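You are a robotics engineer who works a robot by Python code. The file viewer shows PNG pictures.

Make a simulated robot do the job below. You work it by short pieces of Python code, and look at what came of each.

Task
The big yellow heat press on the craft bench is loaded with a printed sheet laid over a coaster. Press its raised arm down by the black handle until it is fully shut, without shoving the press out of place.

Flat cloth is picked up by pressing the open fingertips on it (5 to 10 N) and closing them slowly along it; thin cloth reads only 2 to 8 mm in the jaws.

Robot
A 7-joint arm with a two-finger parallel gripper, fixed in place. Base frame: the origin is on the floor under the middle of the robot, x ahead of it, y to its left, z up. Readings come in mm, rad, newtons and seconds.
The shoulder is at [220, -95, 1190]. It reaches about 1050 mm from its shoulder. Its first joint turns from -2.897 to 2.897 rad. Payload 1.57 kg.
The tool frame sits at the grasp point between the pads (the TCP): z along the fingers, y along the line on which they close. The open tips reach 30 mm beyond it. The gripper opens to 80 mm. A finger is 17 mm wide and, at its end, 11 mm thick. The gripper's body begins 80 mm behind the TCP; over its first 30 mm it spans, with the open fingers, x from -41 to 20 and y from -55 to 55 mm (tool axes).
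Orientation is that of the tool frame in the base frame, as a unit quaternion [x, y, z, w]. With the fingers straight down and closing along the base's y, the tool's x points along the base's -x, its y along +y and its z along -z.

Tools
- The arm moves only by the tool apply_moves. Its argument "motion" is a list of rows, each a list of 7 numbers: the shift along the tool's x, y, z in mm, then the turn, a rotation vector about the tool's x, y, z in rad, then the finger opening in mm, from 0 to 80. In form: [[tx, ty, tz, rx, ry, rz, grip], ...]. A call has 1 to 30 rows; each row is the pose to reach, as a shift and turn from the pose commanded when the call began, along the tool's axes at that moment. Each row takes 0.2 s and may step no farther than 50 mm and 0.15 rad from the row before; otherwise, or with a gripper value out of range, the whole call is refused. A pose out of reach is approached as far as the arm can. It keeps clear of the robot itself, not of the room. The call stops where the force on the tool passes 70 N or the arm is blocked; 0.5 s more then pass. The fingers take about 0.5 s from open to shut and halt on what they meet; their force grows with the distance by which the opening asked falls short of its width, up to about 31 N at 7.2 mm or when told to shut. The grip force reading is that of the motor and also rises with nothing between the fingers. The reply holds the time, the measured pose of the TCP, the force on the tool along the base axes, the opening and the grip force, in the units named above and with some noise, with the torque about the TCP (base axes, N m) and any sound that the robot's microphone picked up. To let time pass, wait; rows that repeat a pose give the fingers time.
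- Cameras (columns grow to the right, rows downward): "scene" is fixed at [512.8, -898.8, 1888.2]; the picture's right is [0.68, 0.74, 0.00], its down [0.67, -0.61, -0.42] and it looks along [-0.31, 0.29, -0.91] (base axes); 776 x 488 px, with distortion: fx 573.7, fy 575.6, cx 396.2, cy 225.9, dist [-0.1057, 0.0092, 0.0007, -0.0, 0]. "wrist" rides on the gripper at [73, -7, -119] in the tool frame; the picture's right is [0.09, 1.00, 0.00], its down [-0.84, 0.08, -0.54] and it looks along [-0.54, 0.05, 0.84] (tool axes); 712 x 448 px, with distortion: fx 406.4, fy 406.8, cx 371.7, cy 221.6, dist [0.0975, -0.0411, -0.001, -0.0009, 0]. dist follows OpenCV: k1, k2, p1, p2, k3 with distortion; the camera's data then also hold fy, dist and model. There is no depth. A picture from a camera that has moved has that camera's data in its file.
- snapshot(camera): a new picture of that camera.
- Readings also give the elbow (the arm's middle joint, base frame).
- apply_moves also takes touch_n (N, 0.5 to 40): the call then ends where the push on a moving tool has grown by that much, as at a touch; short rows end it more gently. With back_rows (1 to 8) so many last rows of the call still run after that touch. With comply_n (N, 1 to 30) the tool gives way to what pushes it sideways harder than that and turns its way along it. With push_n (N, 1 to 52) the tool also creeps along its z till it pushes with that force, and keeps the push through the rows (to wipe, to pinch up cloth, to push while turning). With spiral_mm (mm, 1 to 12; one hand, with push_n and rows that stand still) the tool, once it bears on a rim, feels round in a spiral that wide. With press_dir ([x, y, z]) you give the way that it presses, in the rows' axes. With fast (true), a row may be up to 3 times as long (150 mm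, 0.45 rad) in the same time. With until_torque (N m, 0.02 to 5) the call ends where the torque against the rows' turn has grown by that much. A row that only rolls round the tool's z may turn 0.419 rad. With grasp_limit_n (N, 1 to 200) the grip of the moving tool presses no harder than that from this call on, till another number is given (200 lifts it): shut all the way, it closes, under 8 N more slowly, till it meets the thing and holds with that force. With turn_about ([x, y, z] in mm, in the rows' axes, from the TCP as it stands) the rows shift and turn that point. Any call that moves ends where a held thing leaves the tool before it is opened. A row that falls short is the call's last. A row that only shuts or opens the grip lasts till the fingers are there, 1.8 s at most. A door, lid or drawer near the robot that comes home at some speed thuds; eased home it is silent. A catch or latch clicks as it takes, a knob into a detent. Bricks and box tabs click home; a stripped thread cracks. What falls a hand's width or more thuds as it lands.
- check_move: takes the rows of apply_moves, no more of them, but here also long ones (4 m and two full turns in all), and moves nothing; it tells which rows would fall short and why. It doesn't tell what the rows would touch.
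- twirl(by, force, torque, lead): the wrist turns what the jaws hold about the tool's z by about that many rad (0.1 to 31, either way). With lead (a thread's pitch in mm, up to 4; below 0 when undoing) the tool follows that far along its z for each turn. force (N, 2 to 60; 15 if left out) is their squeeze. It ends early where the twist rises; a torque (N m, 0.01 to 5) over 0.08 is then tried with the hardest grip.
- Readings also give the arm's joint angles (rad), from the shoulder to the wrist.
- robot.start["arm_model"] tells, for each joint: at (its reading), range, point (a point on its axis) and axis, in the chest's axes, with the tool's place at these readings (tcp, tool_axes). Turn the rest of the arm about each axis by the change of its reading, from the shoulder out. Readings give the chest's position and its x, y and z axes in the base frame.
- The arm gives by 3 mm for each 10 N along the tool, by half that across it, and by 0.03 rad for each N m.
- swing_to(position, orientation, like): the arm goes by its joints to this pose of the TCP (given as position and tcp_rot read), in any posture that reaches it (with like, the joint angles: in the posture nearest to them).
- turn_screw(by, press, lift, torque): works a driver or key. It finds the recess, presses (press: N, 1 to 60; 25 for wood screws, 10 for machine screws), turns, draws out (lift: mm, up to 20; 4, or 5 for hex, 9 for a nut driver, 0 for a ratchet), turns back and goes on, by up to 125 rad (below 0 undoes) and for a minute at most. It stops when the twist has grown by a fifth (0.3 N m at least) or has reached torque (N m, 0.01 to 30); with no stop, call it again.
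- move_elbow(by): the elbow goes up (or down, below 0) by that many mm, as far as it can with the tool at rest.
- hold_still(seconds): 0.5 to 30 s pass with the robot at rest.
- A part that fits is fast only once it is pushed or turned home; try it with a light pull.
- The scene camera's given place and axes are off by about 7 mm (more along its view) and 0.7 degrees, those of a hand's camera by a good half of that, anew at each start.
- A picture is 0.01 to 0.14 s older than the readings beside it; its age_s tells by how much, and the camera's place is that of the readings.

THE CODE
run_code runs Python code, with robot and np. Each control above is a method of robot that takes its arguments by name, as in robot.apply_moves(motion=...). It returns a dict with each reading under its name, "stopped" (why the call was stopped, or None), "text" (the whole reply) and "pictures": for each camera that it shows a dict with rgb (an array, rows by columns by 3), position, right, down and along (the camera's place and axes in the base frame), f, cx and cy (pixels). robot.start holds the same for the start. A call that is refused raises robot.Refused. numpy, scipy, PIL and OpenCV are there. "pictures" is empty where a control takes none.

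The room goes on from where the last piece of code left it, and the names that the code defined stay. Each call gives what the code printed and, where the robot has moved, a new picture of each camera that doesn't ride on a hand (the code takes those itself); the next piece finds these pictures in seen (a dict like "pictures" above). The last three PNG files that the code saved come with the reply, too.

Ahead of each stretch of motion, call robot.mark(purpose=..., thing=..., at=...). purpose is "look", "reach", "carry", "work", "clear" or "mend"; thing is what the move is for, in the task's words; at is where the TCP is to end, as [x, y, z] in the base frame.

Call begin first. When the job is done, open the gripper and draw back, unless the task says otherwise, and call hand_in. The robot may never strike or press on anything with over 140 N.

Request:
begin()

```text
The code runs in /workdir/runs/start0.
clock: 0.0
position: [273.5, -416.1, 1359.9]
tcp_rot: [-0.001, 1.0, 0.0, 0.0]
wrist_force: [-0.8, -0.2, -0.2]
torque: [0.01, -0.01, -0.01]
finger_gap: 79.7
finger_force: 0.1
joint angles: [1.354, -0.234, -0.045, 2.002, -0.504, 1.644, -1.89]
elbow: [204.9, -36.0, 1622.7]
chest position: [220.2, -0.7, 1189.3]
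chest axes: [[1.0, 0.0004, -0.0006], [-0.0004, 1.0, 0.0009], [0.0006, -0.0009, 1.0]]
at 0 s; pictures: scene
```

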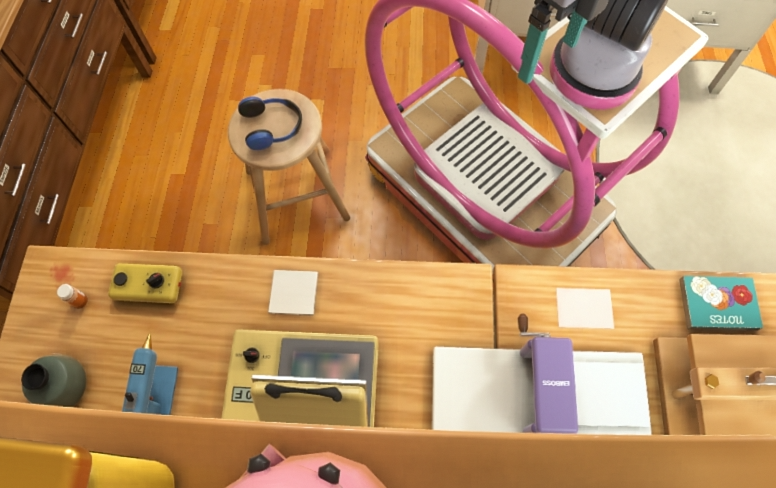

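```python
import numpy as np, cv2
from PIL import Image
print({k:v for k,v in robot.start.items() if k not in('pictures',)})
s=robot.snapshot(camera='scene'); w=robot.snapshot(camera='wrist')
S=s['pictures']['scene']; W0=w['pictures']['wrist']
for P in (S,W0): print({k:v for k,v in P.items() if k!='rgb'})
Image.fromarray(S['rgb']).crop((190,290,420,488)).resize((1150,990),Image.LANCZOS).save('crop.png')
Image.fromarray(W0['rgb']).resize((1424,896),Image.LANCZOS).save('w.png')
Image.fromarray(S['rgb']).resize((1552,976),Image.LANCZOS).save('s.png')
```

```text
{'stopped': None, 'text': 'clock: 0.0\nposition: [273.5, -416.1, 1359.9]\ntcp_rot: [-0.001, 1.0, 0.0, 0.0]\nwrist_force: [-0.8, -0.2, -0.2]\ntorque: [0.01, -0.01, -0.01]\nfinger_gap: 79.7\nfinger_force: 0.1\njoint angles: [1.354, -0.234, -0.045, 2.002, -0.504, 1.644, -1.89]\nelbow: [204.9, -36.0, 1622.7]\nchest position: [220.2, -0.7, 1189.3]\nchest axes: [[1.0, 0.0004, -0.0006], [-0.0004, 1.0, 0.0009], [0.0006, -0.0009, 1.0]]', 'clock': 0.0, 'position': [273.5, -416.1, 1359.9], 'tcp_rot': [-0.001, 1.0, 0.0, 0.0], 'wrist_force': [-0.8, -0.2, -0.2], 'torque': [0.01, -0.01, -0.01], 'finger_gap': 79.7, 'finger_force': 0.1, 'joint angles': [1.354, -0.234, -0.045, 2.002, -0.504, 1.644, -1.89], 'elbow': [204.9, -36.0, 1622.7], 'chest position': [220.2, -0.7, 1189.3], 'chest axes': [[1.0, 0.0004, -0.0006], [-0.0004, 1.0, 0.0009], [0.0006, -0.0009, 1.0]], 'arm_model': {'at': [1.35385, -0.23405, -0.04608, 2.00154, -0.50457, 1.64358, -1.89037], 'range': [[-2.86234, 2.86234], [-1.46608, 2.05949], [-2.56563, 2.56563], [0.03491, 2.56563], [-2.86234, 2.86234], [-2.86234, 2.86234], [-3.00197, 3.00197]], 'point': [[-0.6, -94.1, -149.3], [-0.7, -94.0, 0.7], [-7.3, -64.3, 127.5], [-16.0, -34.1, 432.8], [5.9, -161.0, 448.5], [50.5, -414.2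, 397.5], [50.5, -414.3, 327.5]], 'axis': [[0.0006, -0.0009, -1.0], [0.9765, 0.2153, 0.0004], [-0.0505, 0.2273, 0.9725], [0.9851, 0.1714, 0.0111], [0.1703, -0.966, -0.1947], [0.8225, -0.2722, -0.4995], [0.0006, -0.0009, -1.0]], 'slides': [False, False, False, False, False, False, False], 'tcp': [50.6, -414.4, 172.5], 'tool_axes': [[-1.0, -0.0003, -0.0006], [-0.0003, 1.0, -0.0009], [0.0006, -0.0009, -1.0]]}}
{'position': array([ 512.8, -898.8, 1888.2]), 'right': array([0.6758, 0.7371, 0.    ]), 'down': array([ 0.6675, -0.612 , -0.4242]), 'along': array([-0.3127,  0.2867, -0.9056]), 'f': 573.7, 'cx': 396.2, 'cy': 225.9, 'fy': 575.6, 'dist': array([-0.1057,  0.0092,  0.0007, -0.    ,  0.    ]), 'model': 'radial', 'age_s': 0.076}
{'position': array([ 198.4, -424.8, 1479.9]), 'right': array([-9.240e-02,  9.957e-01,  5.000e-04]), 'down': array([0.8363, 0.0775, 0.5428]), 'along': array([ 0.5404,  0.0506, -0.8399]), 'f': 406.4, 'cx': 371.7, 'cy': 221.6, 'fy': 406.8, 'dist': array([ 0.0975, -0.0411, -0.001 , -0.0009,  0.    ]), 'model': 'radial', 'age_s': 0.036}
at 0 s; pictures: crop.png, w.png, s.png
```

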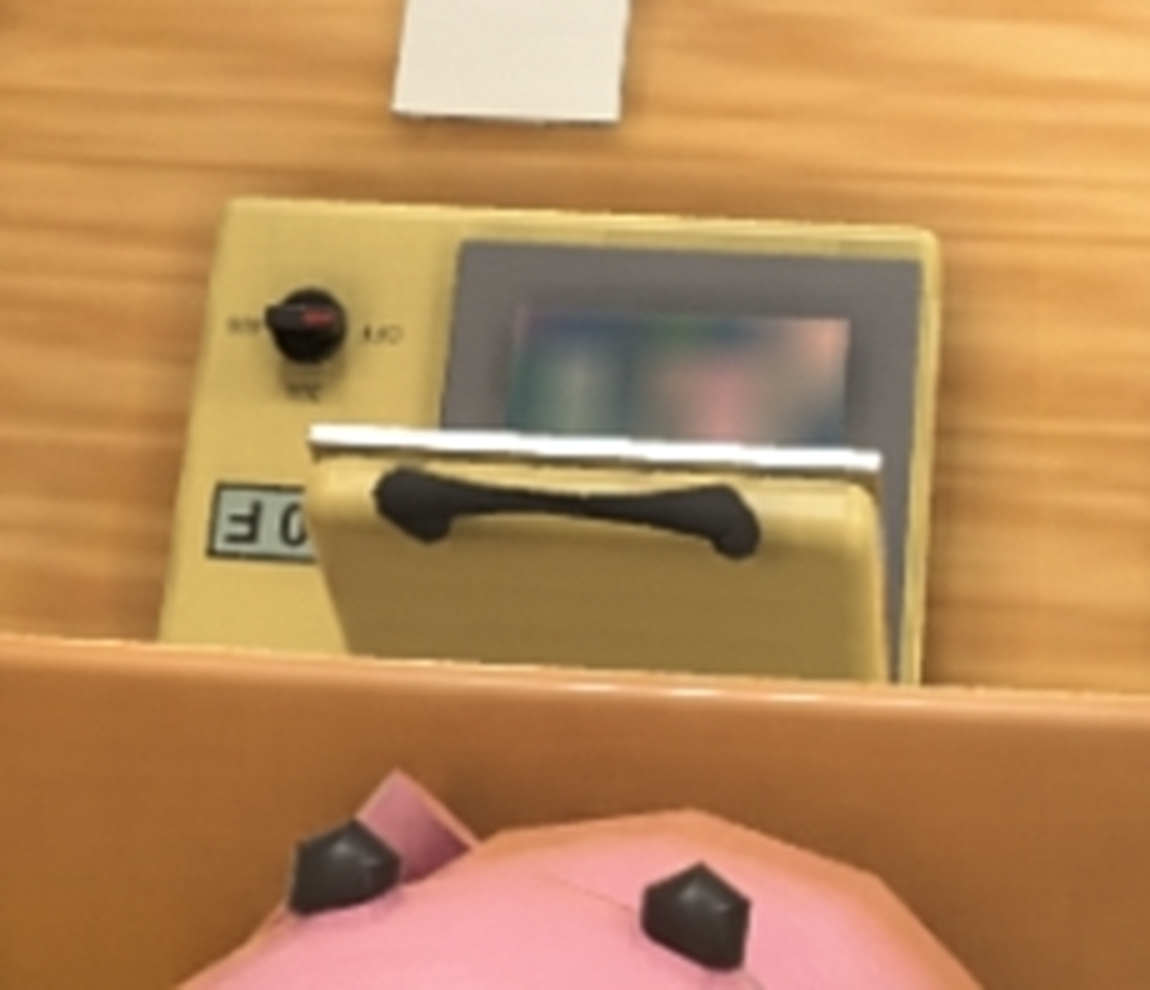

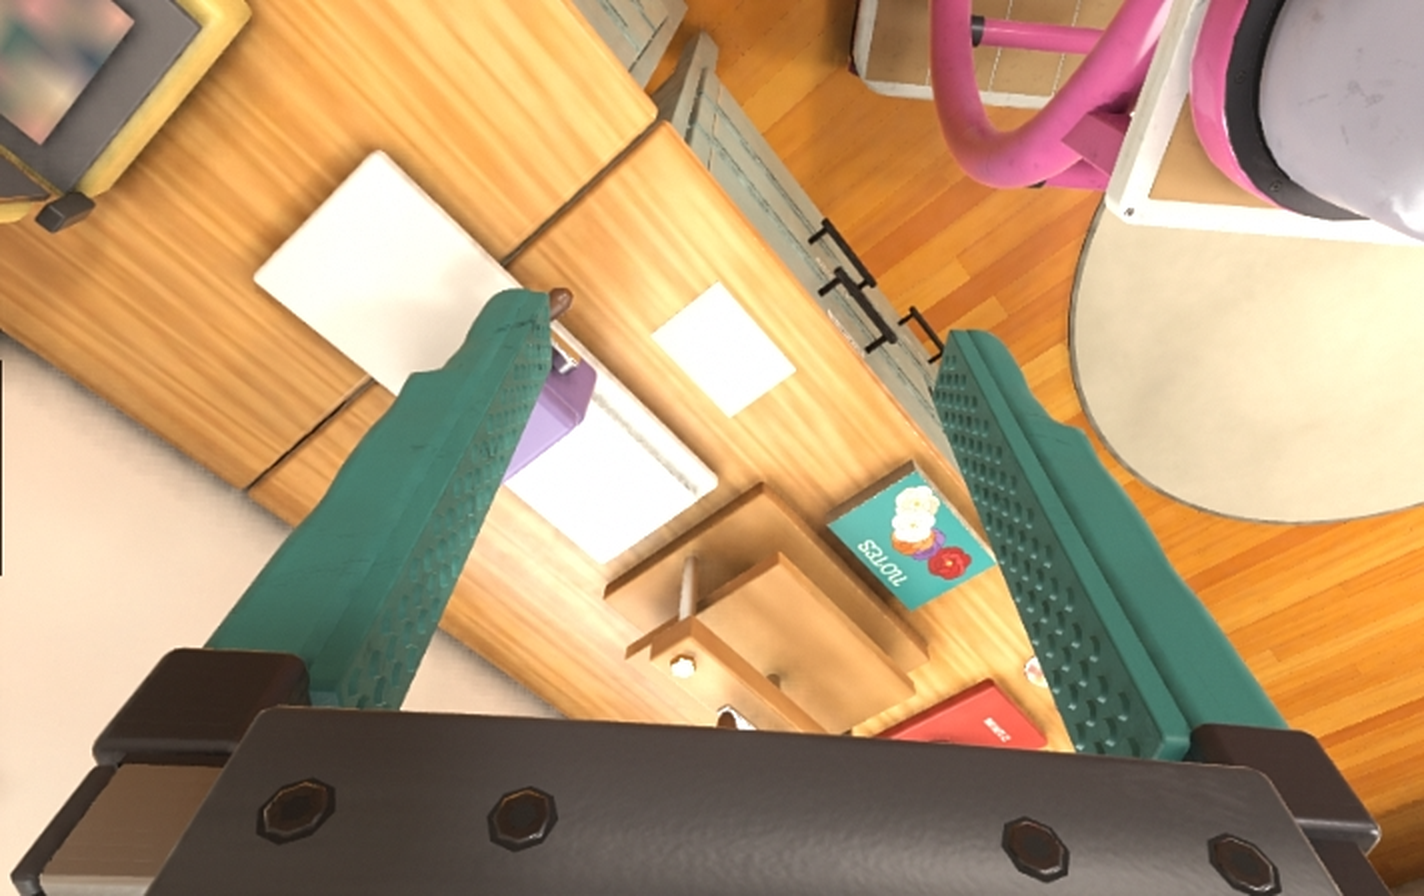

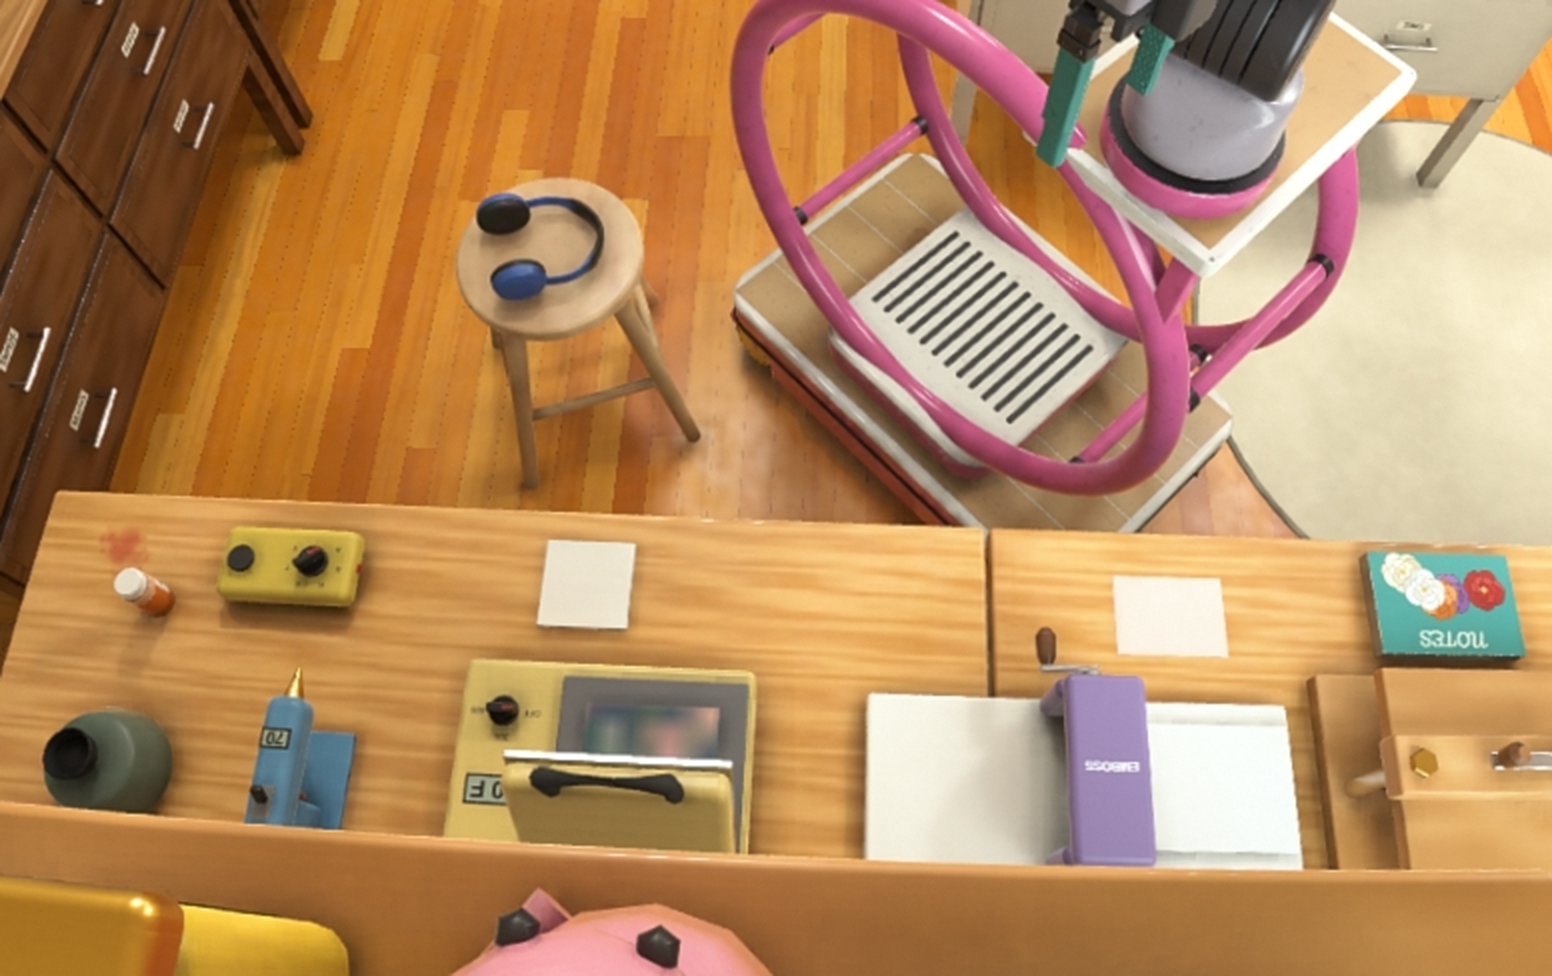

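```python
from scipy.spatial.transform import Rotation as R
np.set_printoptions(precision=3,suppress=True)
def K(P): return np.array([[P['f'],0,P['cx']],[0,P['fy'],P['cy']],[0,0,1.]])
def Rm(P): return np.array([P['right'],P['down'],P['along']])
def ray(P,u,v):
    x=cv2.undistortPoints(np.array([[[u,v]]],float),K(P),np.array(P['dist']))[0,0]
    d=Rm(P).T@np.array([x[0],x[1],1]); return np.array(P['position']),d/np.linalg.norm(d)
def proj(P,X):
    X=np.atleast_2d(X).astype(float); c=(X-P['position'])@Rm(P).T
    return cv2.projectPoints(c,np.zeros(3),np.zeros(3),K(P),np.array(P['dist']))[0][:,0]
def tri(*obs):
    A=np.zeros((3,3));b=np.zeros(3);rs=[ray(*o) for o in obs]
    for o,d in rs:
        M=np.eye(3)-np.outer(d,d);A+=M;b+=M@o
    X=np.linalg.solve(A,b)
    return X,[round(float(np.linalg.norm(np.cross(X-o,d))),1) for o,d in rs]
def onz(P,u,v,z):
    o,d=ray(P,u,v); return o+d*(z-o[2])/d[2]
h=lambda u,v:((u+.5)/2-.5,(v+.5)/2-.5)
for n,a,b in [('p1',(1114,576),(719,282)),('p2',(1220,579),(796,369)),('p3',(1228,657),(731,417)),('p4',(1118,654),(653,333)),('seam',(988,530),(661,118)),('plate',(868,694),(380,150)),('platen',(748,685),(201,25)),('sheet',(720,708),(135,22)),('base',(756,673),(250,10)),('notes',(1366,552),(917,468))]:
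    print(n,*tri((S,*h(*a)),(W0,*h(*b))))
Image.fromarray(W0['rgb']).crop((0,0,180,150)).resize((1080,900),Image.LANCZOS).save('crop.png')
```

```text
p1 [ 457.901 -421.522  828.811] [0.2, 0.2]
p2 [ 532.441 -346.702  830.37 ] [0.3, 0.3]
p3 [ 588.161 -401.036  828.698] [1.0, 1.0]
p4 [ 512.225 -475.85   823.902] [0.3, 0.3]
seam [ 337.645 -474.313  817.612] [1.0, 1.0]
plate [ 377.941 -680.931  835.928] [0.1, 0.1]
platen [ 303.158 -763.271  875.636] [1.8, 1.8]
sheet [ 304.19  -796.5    886.895] [1.7, 1.7]
base [ 294.548 -746.022  846.407] [0.9, 0.9]
notes [ 617.057 -222.786  846.613] [1.2, 1.2]
at 0 s; pictures: crop.png
```

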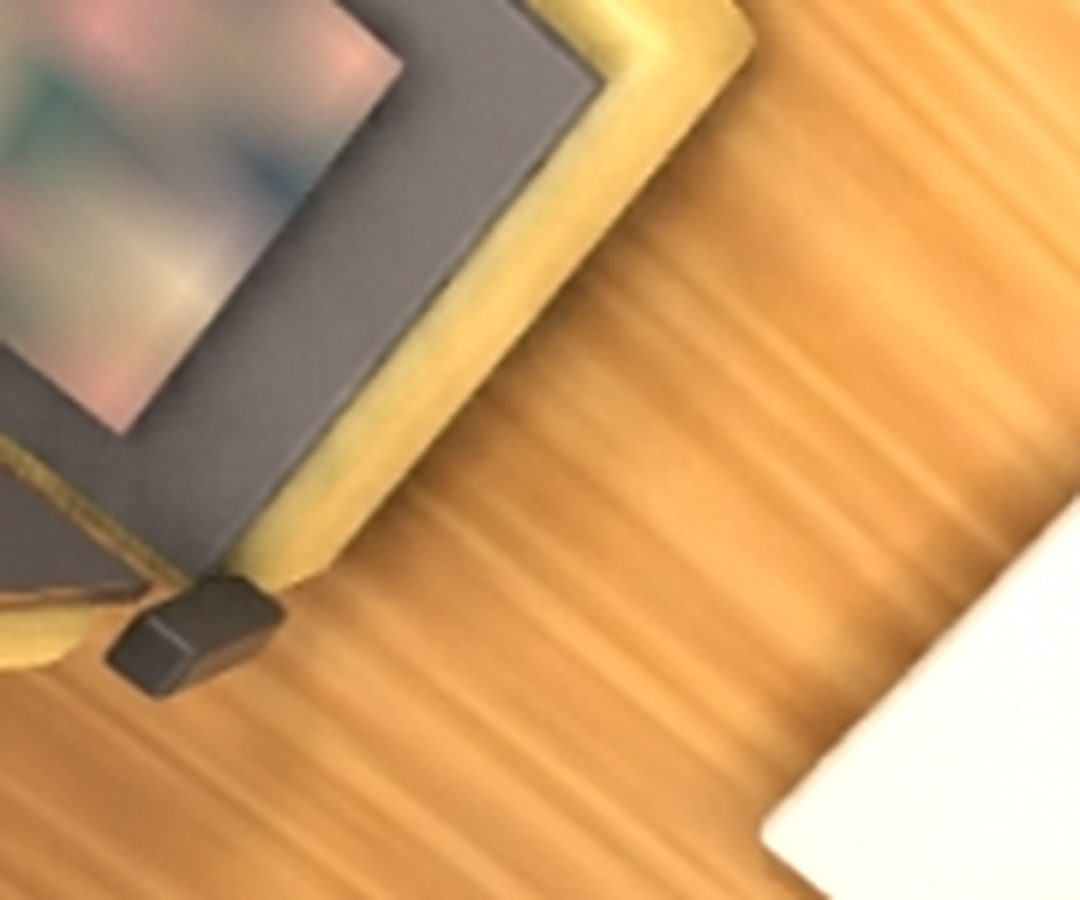

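```python
c=lambda u,v:(190+(u+.5)/5-.5,290+(v+.5)/5-.5)
cw=lambda u,v:((u+.5)/6-.5,(v+.5)/6-.5)
zp=877
A=onz(S,*c(463,240),zp);B=onz(S,*c(921,262),zp);print(A,B,np.linalg.norm(A-B))
B2=onz(W0,*cw(603,80),zp);C2=onz(W0,*cw(195,580),zp);print(B2,C2,np.linalg.norm(B2-C2))
print('front edge',(B-A)/np.linalg.norm(B-A),'side',(C2-B2)/np.linalg.norm(C2-B2))
E1=onz(S,*h(58,491),825);E2=onz(S,*h(985,529),825);print(E1,E2,(E2-E1)/np.linalg.norm(E2-E1))
print('wall',onz(W0,*h(0,330),825),onz(W0,*h(247,490),825),onz(W0,*h(560,715),825))
for z in range(950,1200,25):
    a=onz(S,*c(309,427),z);b=onz(S,*c(880,455),z);print(z,a,b,np.linalg.norm(a-b),(a+b)/2, 'handle',onz(S,*c(570,505),z))
for z in range(1200,1700,100):
    print('shelf',onz(S,*h(0,803),z),onz(S,*h(776,855),z),onz(S,*h(1550,872),z))
```

```text
[ 187.997 -878.982  877.   ] [ 304.735 -762.287  877.   ] 165.061462855705
[ 302.228 -763.867  877.   ] [ 421.167 -885.418  877.   ] 170.0623356674772
front edge [0.707 0.707 0.   ] side [ 0.699 -0.715  0.   ]
[ -345.515 -1163.836   825.   ] [ 336.84  -478.023  825.   ] [0.705 0.709 0.   ]
wall [  564.815 -1017.025   825.   ] [ 717.183 -857.791  825.   ] [1026.244 -569.267  825.   ]
950 [ 226.445 -956.541  950.   ] [ 358.084 -823.99   950.   ] 186.8119640592531 [ 292.265 -890.266  950.   ] handle [ 303.035 -908.522  950.   ]
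975 [ 234.075 -955.002  975.   ] [ 362.207 -825.984  975.   ] 181.8340285428586 [ 298.141 -890.493  975.   ] handle [ 308.625 -908.263  975.   ]
1000 [ 241.706 -953.464 1000.   ] [ 366.33  -827.977 1000.   ] 176.85609302646415 [ 304.018 -890.721 1000.   ] handle [ 314.214 -908.004 1000.   ]
1025 [ 249.336 -951.925 1025.   ] [ 370.452 -829.971 1025.   ] 171.87815751006957 [ 309.894 -890.948 1025.   ] handle [ 319.804 -907.745 1025.   ]
1050 [ 256.966 -950.387 1050.   ] [ 374.575 -831.964 1050.   ] 166.9002219936751 [ 315.771 -891.175 1050.   ] handle [ 325.393 -907.486 1050.   ]
1075 [ 264.597 -948.848 1075.   ] [ 378.698 -833.957 1075.   ] 161.92228647728052 [ 321.647 -891.403 1075.   ] handle [ 330.983 -907.227 1075.   ]
1100 [ 272.227 -947.309 1100.   ] [ 382.82  -835.951 1100.   ] 156.9443509608861 [ 327.524 -891.63  1100.   ] handle [ 336.572 -906.968 1100.   ]
1125 [ 279.858 -945.771 1125.   ] [ 386.943 -837.944 1125.   ] 151.9664154444915 [ 333.4   -891.858 1125.   ] handle [ 342.162 -906.709 1125.   ]
1150 [ 287.488 -944.232 1150.   ] [ 391.066 -839.938 1150.   ] 146.988479928097 [ 339.277 -892.085 1150.   ] handle [ 347.752 -906.45  1150.   ]
1175 [ 295.119 -942.694 1175.   ] [ 395.188 -841.931 1175.   ] 142.01054441170257 [ 345.154 -892.312 1175.   ] handle [ 353.341 -906.191 1175.   ]
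shelf [  120.494 -1200.038  1200.   ] [ 456.515 -860.387 1200.   ] [ 785.01  -533.513 1200.   ]
shelf [  177.499 -1156.266  1300.   ] [ 464.694 -865.968 1300.   ] [ 745.456 -586.592 1300.   ]
shelf [  234.504 -1112.494  1400.   ] [ 472.872 -871.55  1400.   ] [ 705.902 -639.671 1400.   ]
shelf [  291.508 -1068.722  1500.   ] [ 481.051 -877.132 1500.   ] [ 666.348 -692.749 1500.   ]
shelf [  348.513 -1024.95   1600.   ] [ 489.229 -882.714 1600.   ] [ 626.794 -745.828 1600.   ]
at 0 s; pictures: none, as the robot has not moved
```

```python
ims=[robot.snapshot(camera='scene')['pictures']['scene']['rgb'].astype(float) for i in range(8)]
m=np.mean(ims,0)
g=(255*(m/255)**0.5).astype(np.uint8)
Image.fromarray(g).crop((240,360,380,435)).resize((1400,750),Image.BICUBIC).save('crop.png')
U=np.array([1,1,0])/2**.5;N=np.array([1,-1,0])/2**.5;Z=np.array([0,0,1.])
def P3(u,n,z): return u*U+n*N+z*Z
def unz(X): X=np.array(X); return np.array([X@U,X@N,X@Z])
def ori(t,mode):
    t=np.radians(t); z=np.sin(t)*N-np.cos(t)*Z
    if mode=='A-': x=-U
    elif mode=='A+': x=U
    elif mode=='B': x=np.cross(U,z)
    return R.from_matrix(np.array([x,np.cross(z,x),z]).T)
def rows(p0,r0,poses):
    return [list(map(float,np.r_[r0.inv().apply(p-p0),(r0.inv()*r).as_rotvec(),g])) for p,r,g in poses]
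p0=np.array(robot.start['position']);r0=R.from_quat(robot.start['tcp_rot'])
for mode in ('A-','A+','B'):
    ps=[(P3(-406,800,1220),ori(28,mode),40)]
    for a in (62,45,30,15,0):
        ps.append((P3(-406,935-205*np.cos(np.radians(a+5)),905+205*np.sin(np.radians(a+5))),ori(90-a,mode),40))
    print(mode,robot.check_move(motion=rows(p0,r0,ps))['text'])
```

```text
A- would fall short: row 6 (row 6: joint 2, 7 at its end (1 is at the shoulder); short by 17.0 mm and 0.087 rad; another posture of the arm reaches the last pose)
A+ every row is in reach
B every row is in reach
at 0 s; pictures: scene, crop.png
```

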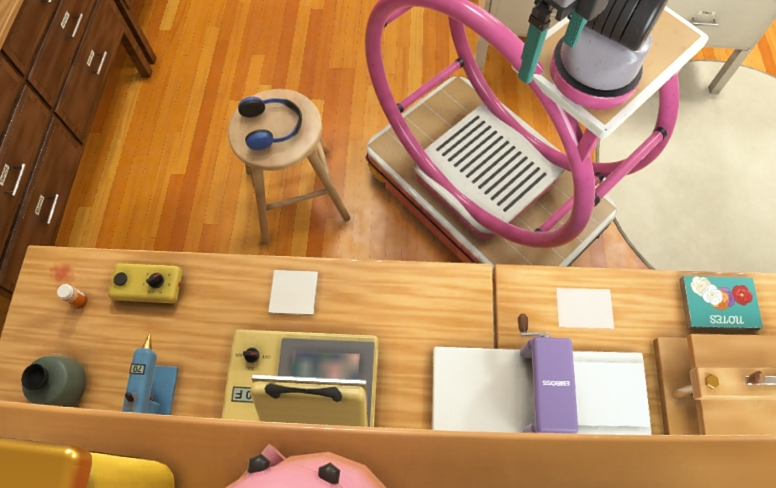

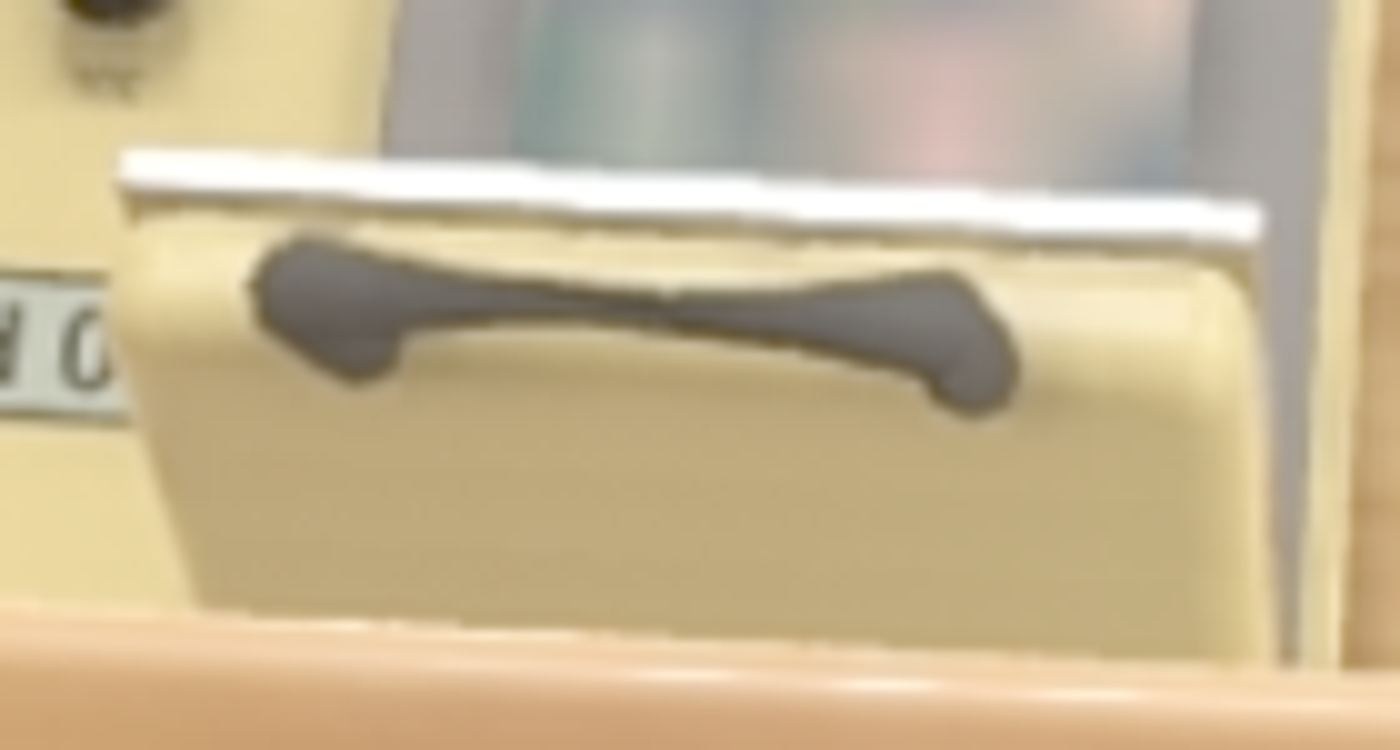

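```python
camp=r0.inv().apply(W0['position']-p0); camR=r0.inv().apply(Rm(W0)); print(camp,camR)
def fakecam(p,r):
    P=dict(W0);P['position']=p+r.apply(camp);P['right'],P['down'],P['along']=r.apply(camR);return P
for wp in [(-290,690,1290),(-300,740,1280),(-280,720,1270),(-330,760,1260)]:
    P=fakecam(P3(*wp),ori(28,'A+'))
    print(wp,unz(P['position']));print(proj(P,[P3(-460,882,1110),P3(-350,882,1110),P3(-315,935,905),P3(-323,754,877),P3(-500,940,1300)]).round())
print(robot.check_move(motion=rows(p0,r0,[(P3(-280,720,1270),ori(28,'A+'),50)]))['text'])
```

```text
[  75.117   -8.55  -120.   ] [[ 0.09   0.996 -0.001]
 [-0.836  0.076 -0.543]
 [-0.541  0.05   0.84 ]]
(-290, 690, 1290) [-214.883  626.114 1391.94 ]
[[436. 232.]
 [457. 137.]
 [398.  49.]
 [253.  51.]
 [615. 377.]]
(-300, 740, 1280) [-224.883  676.114 1381.94 ]
[[404. 239.]
 [421. 136.]
 [369.  42.]
 [207.  42.]
 [591. 402.]]
(-280, 720, 1270) [-204.883  656.114 1371.94 ]
[[422. 256.]
 [442. 159.]
 [385.  61.]
 [231.  64.]
 [609. 418.]]
(-330, 760, 1260) [-254.883  696.114 1361.94 ]
[[401. 229.]
 [420. 110.]
 [363.  16.]
 [184.  12.]
 [614. 411.]]
every row is in reach
at 0 s; pictures: scene
```

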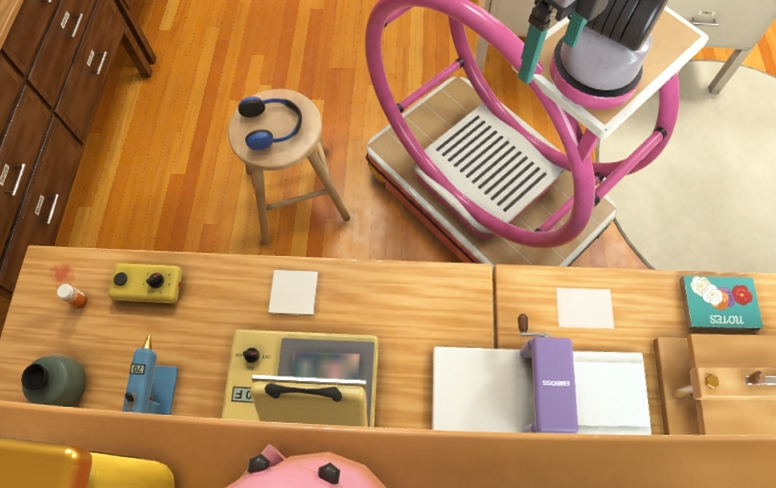

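```python
from scipy.spatial.transform import Slerp
cur=dict(p=p0.copy(),r=r0,g=80.)
def ease(n):
    t=np.arange(1,n+1)/n; return t*t*(3-2*t)
def line(p,r,g,n):
    sl=Slerp([0,1],R.concatenate([cur['r'],r]))
    return [(cur['p']+(p-cur['p'])*s,sl(min(s,1.)),cur['g']+(g-cur['g'])*s) for s in ease(n)]
def go(poses,**kw):
    res=robot.apply_moves(motion=rows(cur['p'],cur['r'],poses),**kw)
    if res['stopped'] or kw.get('comply_n') or kw.get('push_n'):
        cur.update(p=np.array(res['position']),r=R.from_quat(res['tcp_rot']),g=poses[-1][2])
    else: cur.update(p=poses[-1][0],r=poses[-1][1],g=poses[-1][2])
    print(res['text']);print('stopped',res['stopped'],'unz',unz(res['position']),'F unz',unz(res['wrist_force']))
    return res
tp=P3(-320,750,1250)
robot.mark(purpose='reach',thing='black handle of the heat press',at=list(map(float,tp)))
res=go(line(tp,ori(28,'A+'),66,26))
W1=robot.snapshot(camera='wrist')['pictures']['wrist']
Image.fromarray(W1['rgb']).resize((1424,896),Image.LANCZOS).save('w.png')
```

```text
clock: 6.3
position: [301.8, -756.8, 1251.2]
tcp_rot: [0.896, 0.373, 0.092, 0.222]
wrist_force: [-0.9, -0.5, 0.3]
torque: [-0.02, -0.02, 0.03]
finger_gap: 66.9
finger_force: 0.1
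joint angles: [1.332, 0.438, -0.318, 1.562, 0.347, 1.056, 0.136]
elbow: [261.3, -309.8, 1568.2]
joints allow a turn about the tool's z of: [4.014, -4.014]
chest position: [221.1, -1.6, 1189.1]
chest axes: [[1.0, 0.0, -0.0006], [0.0, 1.0, 0.0017], [0.0006, -0.0017, 1.0]]
stopped None unz [-321.734  748.543 1251.2  ] F unz [-0.99  -0.283  0.3  ]
at 6 s; pictures: scene, w.png
```

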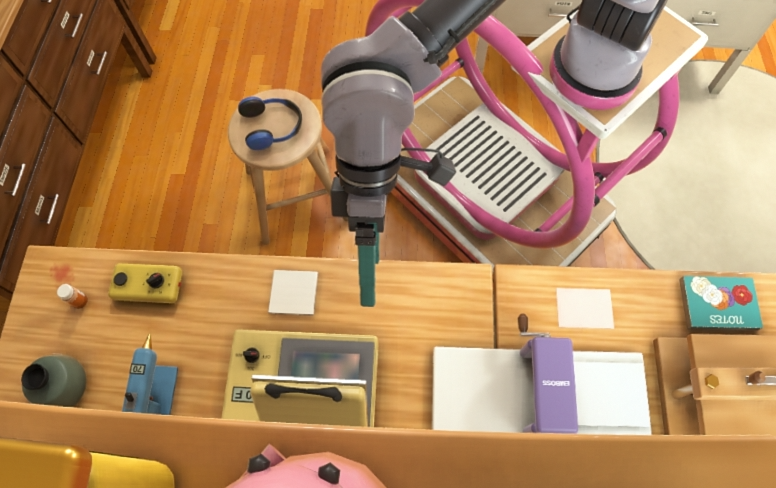

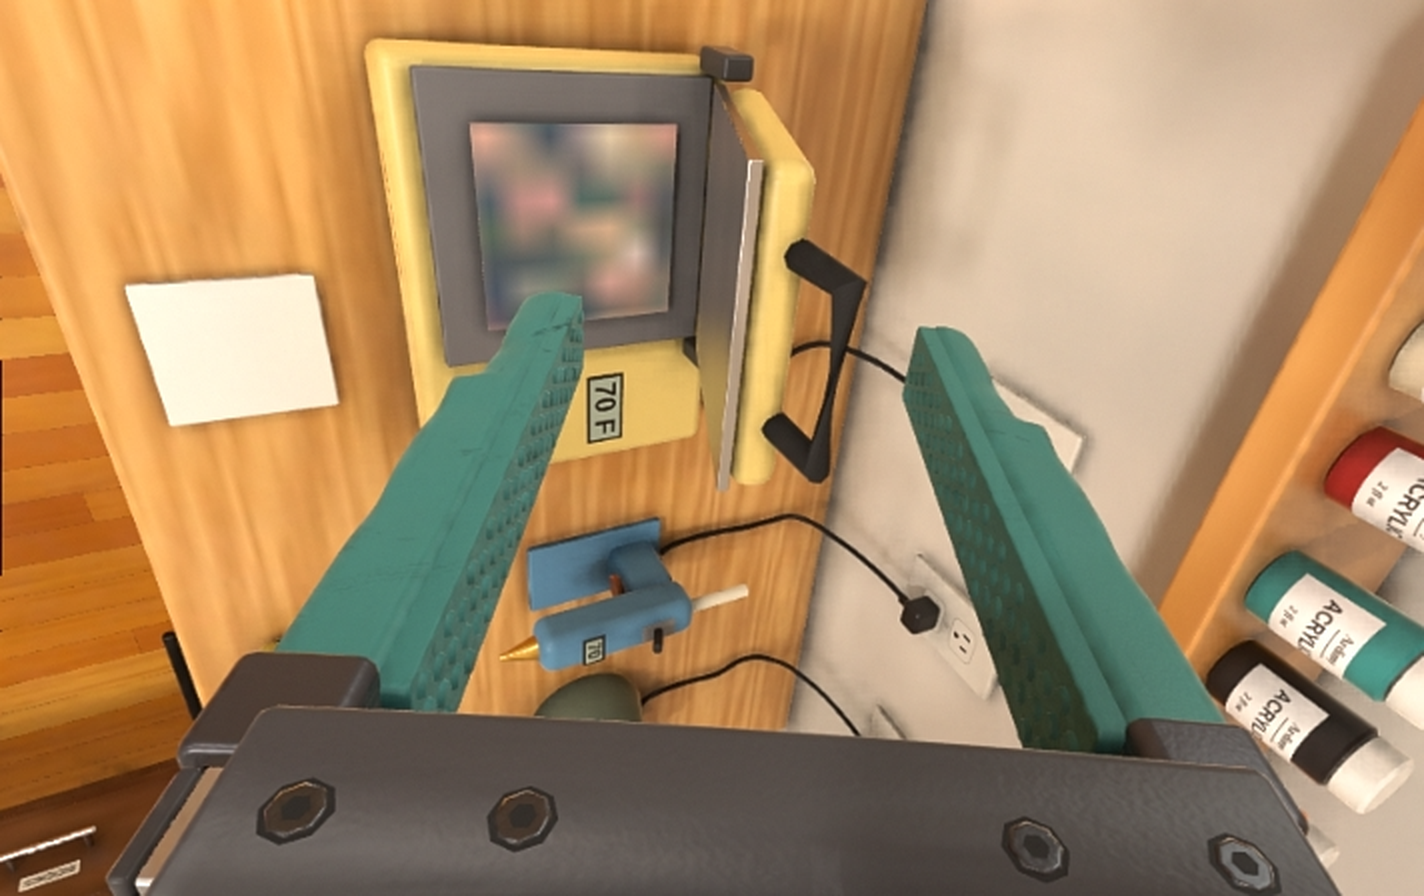

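```python
c10=lambda u,v:(240+(u+.5)/10-.5,360+(v+.5)/10-.5)
def T(n,*o):
    X,e=tri(*o);print(n,unz(X),e);return X
T('platen FR',(S,*c(921,262)),(W1,*h(412,66)),(W0,*cw(603,80)))
T('platen FR',(S,*c(921,262)),(W1,*h(412,66)))
T('platen FL',(S,*c(463,240)),(W1,*h(447,366)))
T('sheet FR',(S,*c(852,320)),(W1,*h(470,123)),(W0,*cw(403,66)))
T('sheet BR',(W1,*h(677,124)),(W0,*cw(122,437)))
T('top platen R',(S,*c10(1262,205)),(W1,*h(750,160)))
T('top platen L',(S,*c10(122,151)),(W1,*h(718,489)))
T('top platen back R',(W0,*cw(150,583)),(W1,*h(714,82)))
T('foot R',(S,*c10(972,375)),(W1,*h(799,255)))
T('foot L',(S,*c10(355,340)),(W1,*h(776,428)))
T('end R',(S,*c10(925,320)),(W1,*h(850,290)))
T('end L',(S,*c10(305,283)),(W1,*h(817,468)))
T('mid',(S,*c10(620,307)),(W1,*h(831,385)))
T('post top',(W0,*cw(150,655)),(W1,*h(738,68)))
T('paper',(S,*h(636,542)),(W1,*h(126,286)))
T('paper',(S,*h(538,626)),(W1,*h(339,404)))
# shelf front-top edge: intersect planes
def plane(P,a,b):
    o,d1=ray(P,*a);_,d2=ray(P,*b);n=np.cross(d1,d2);return o,n/np.linalg.norm(n)
o,n=plane(S,h(0,803),h(776,855))
for q in [(1424,105),(1160,608),(1424,215),(1195,650)]:
    o2,d=ray(W1,*h(*q));print('shelf',q,unz(o2+d*((o-o2)@n)/(d@n)))
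ims=[robot.snapshot(camera='wrist')['pictures']['wrist']['rgb'].astype(float) for i in range(5)]
g=(255*(np.mean(ims,0)/255)**0.6).astype(np.uint8)
Image.fromarray(g).crop((320,10,470,260)).resize((750,1250),Image.BICUBIC).save('crop.png')
```

```text
platen FR [-327.243  755.487  878.396] [3.8, 5.4, 2.3]
platen FR [-326.186  756.994  892.307] [3.6, 3.6]
platen FL [-487.977  756.019  893.403] [3.6, 3.6]
sheet FR [-350.373  778.981  889.648] [4.5, 5.5, 2.1]
sheet BR [-357.049  905.012  875.676] [2.7, 2.7]
top platen R [-326.431  852.967 1060.348] [4.0, 4.0]
top platen L [-489.691  853.077 1060.097] [2.9, 2.9]
top platen back R [-331.775  919.887  891.814] [1.8, 1.8]
foot R [-365.364  879.065 1065.551] [4.1, 4.1]
foot L [-452.271  878.375 1067.817] [4.3, 4.3]
end R [-366.596  878.387 1105.645] [2.7, 2.7]
end L [-451.004  877.123 1106.889] [3.6, 3.6]
mid [-408.669  877.933 1105.389] [3.8, 3.8]
post top [-323.234  933.145  895.43 ] [2.3, 2.3]
paper [-441.598  615.14   856.895] [1.9, 1.9]
paper [-529.111  698.239  847.287] [3.9, 3.9]
shelf (1424, 105) [-275.851  934.942 1239.058]
shelf (1160, 608) [-443.468  935.793 1238.548]
shelf (1424, 215) [-298.913  936.184 1250.534]
shelf (1195, 650) [-449.695  937.335 1254.031]
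at 6 s; pictures: crop.png
```

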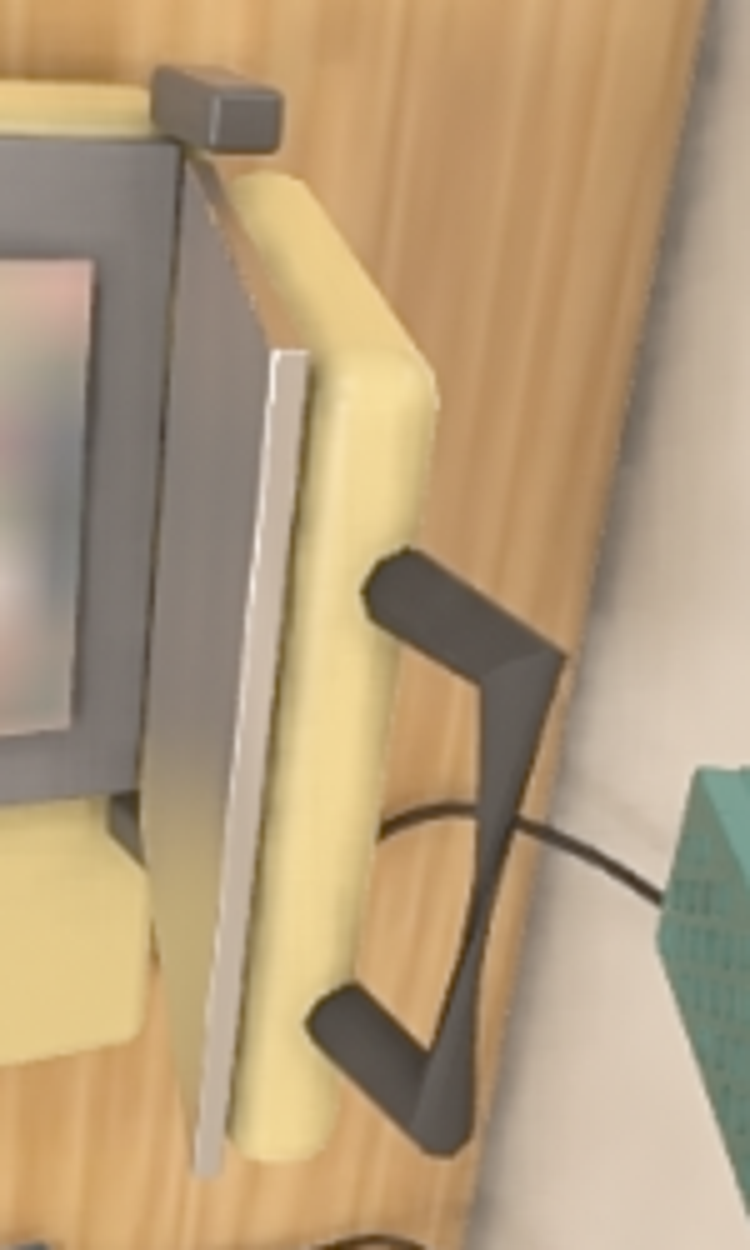

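```python
from scipy.optimize import least_squares
r1=R.from_quat(res['tcp_rot']);p1=np.array(res['position'])
print(r1.inv().apply(W1['position']-p1), r1.inv().apply(Rm(W1)))
for P,p,r,gap in((W0,p0,r0,79.7),(W1,p1,r1,66.9)):
    pts=[p+r.apply([x,y*gap/2,30]) for y in(-1,1) for x in (8.5,-8.5)]
    print(proj(P,pts)*2+.5); print('scene',proj(S,pts))
S1=robot.snapshot(camera='scene')['pictures']['scene']
Image.fromarray(S1['rgb']).crop((320,200,420,320)).resize((1000,1200),Image.BICUBIC).save('a.png')
Image.fromarray(S['rgb']).crop((500,0,600,100)).resize((1000,1000),Image.BICUBIC).save('b.png')
Image.fromarray(W1['rgb']).crop((230,120,530,240)).resize((1500,600),Image.BICUBIC).save('crop.png')
```

```text
[  73.32    -8.011 -118.707] [[ 0.091  0.996 -0.002]
 [-0.837  0.076 -0.542]
 [-0.54   0.051  0.84 ]]
[[553.386 300.041]
 [556.764 376.805]
 [953.607 333.775]
 [934.775 406.87 ]]
scene [[522.891  66.438]
 [533.08   74.369]
 [562.889  35.091]
 [572.948  42.508]]
[[581.396 297.033]
 [583.143 374.712]
 [921.269 325.891]
 [903.951 400.346]]
scene [[373.49  262.679]
 [360.136 262.167]
 [369.738 299.854]
 [355.352 299.275]]
at 6 s; pictures: a.png, b.png, crop.png
```

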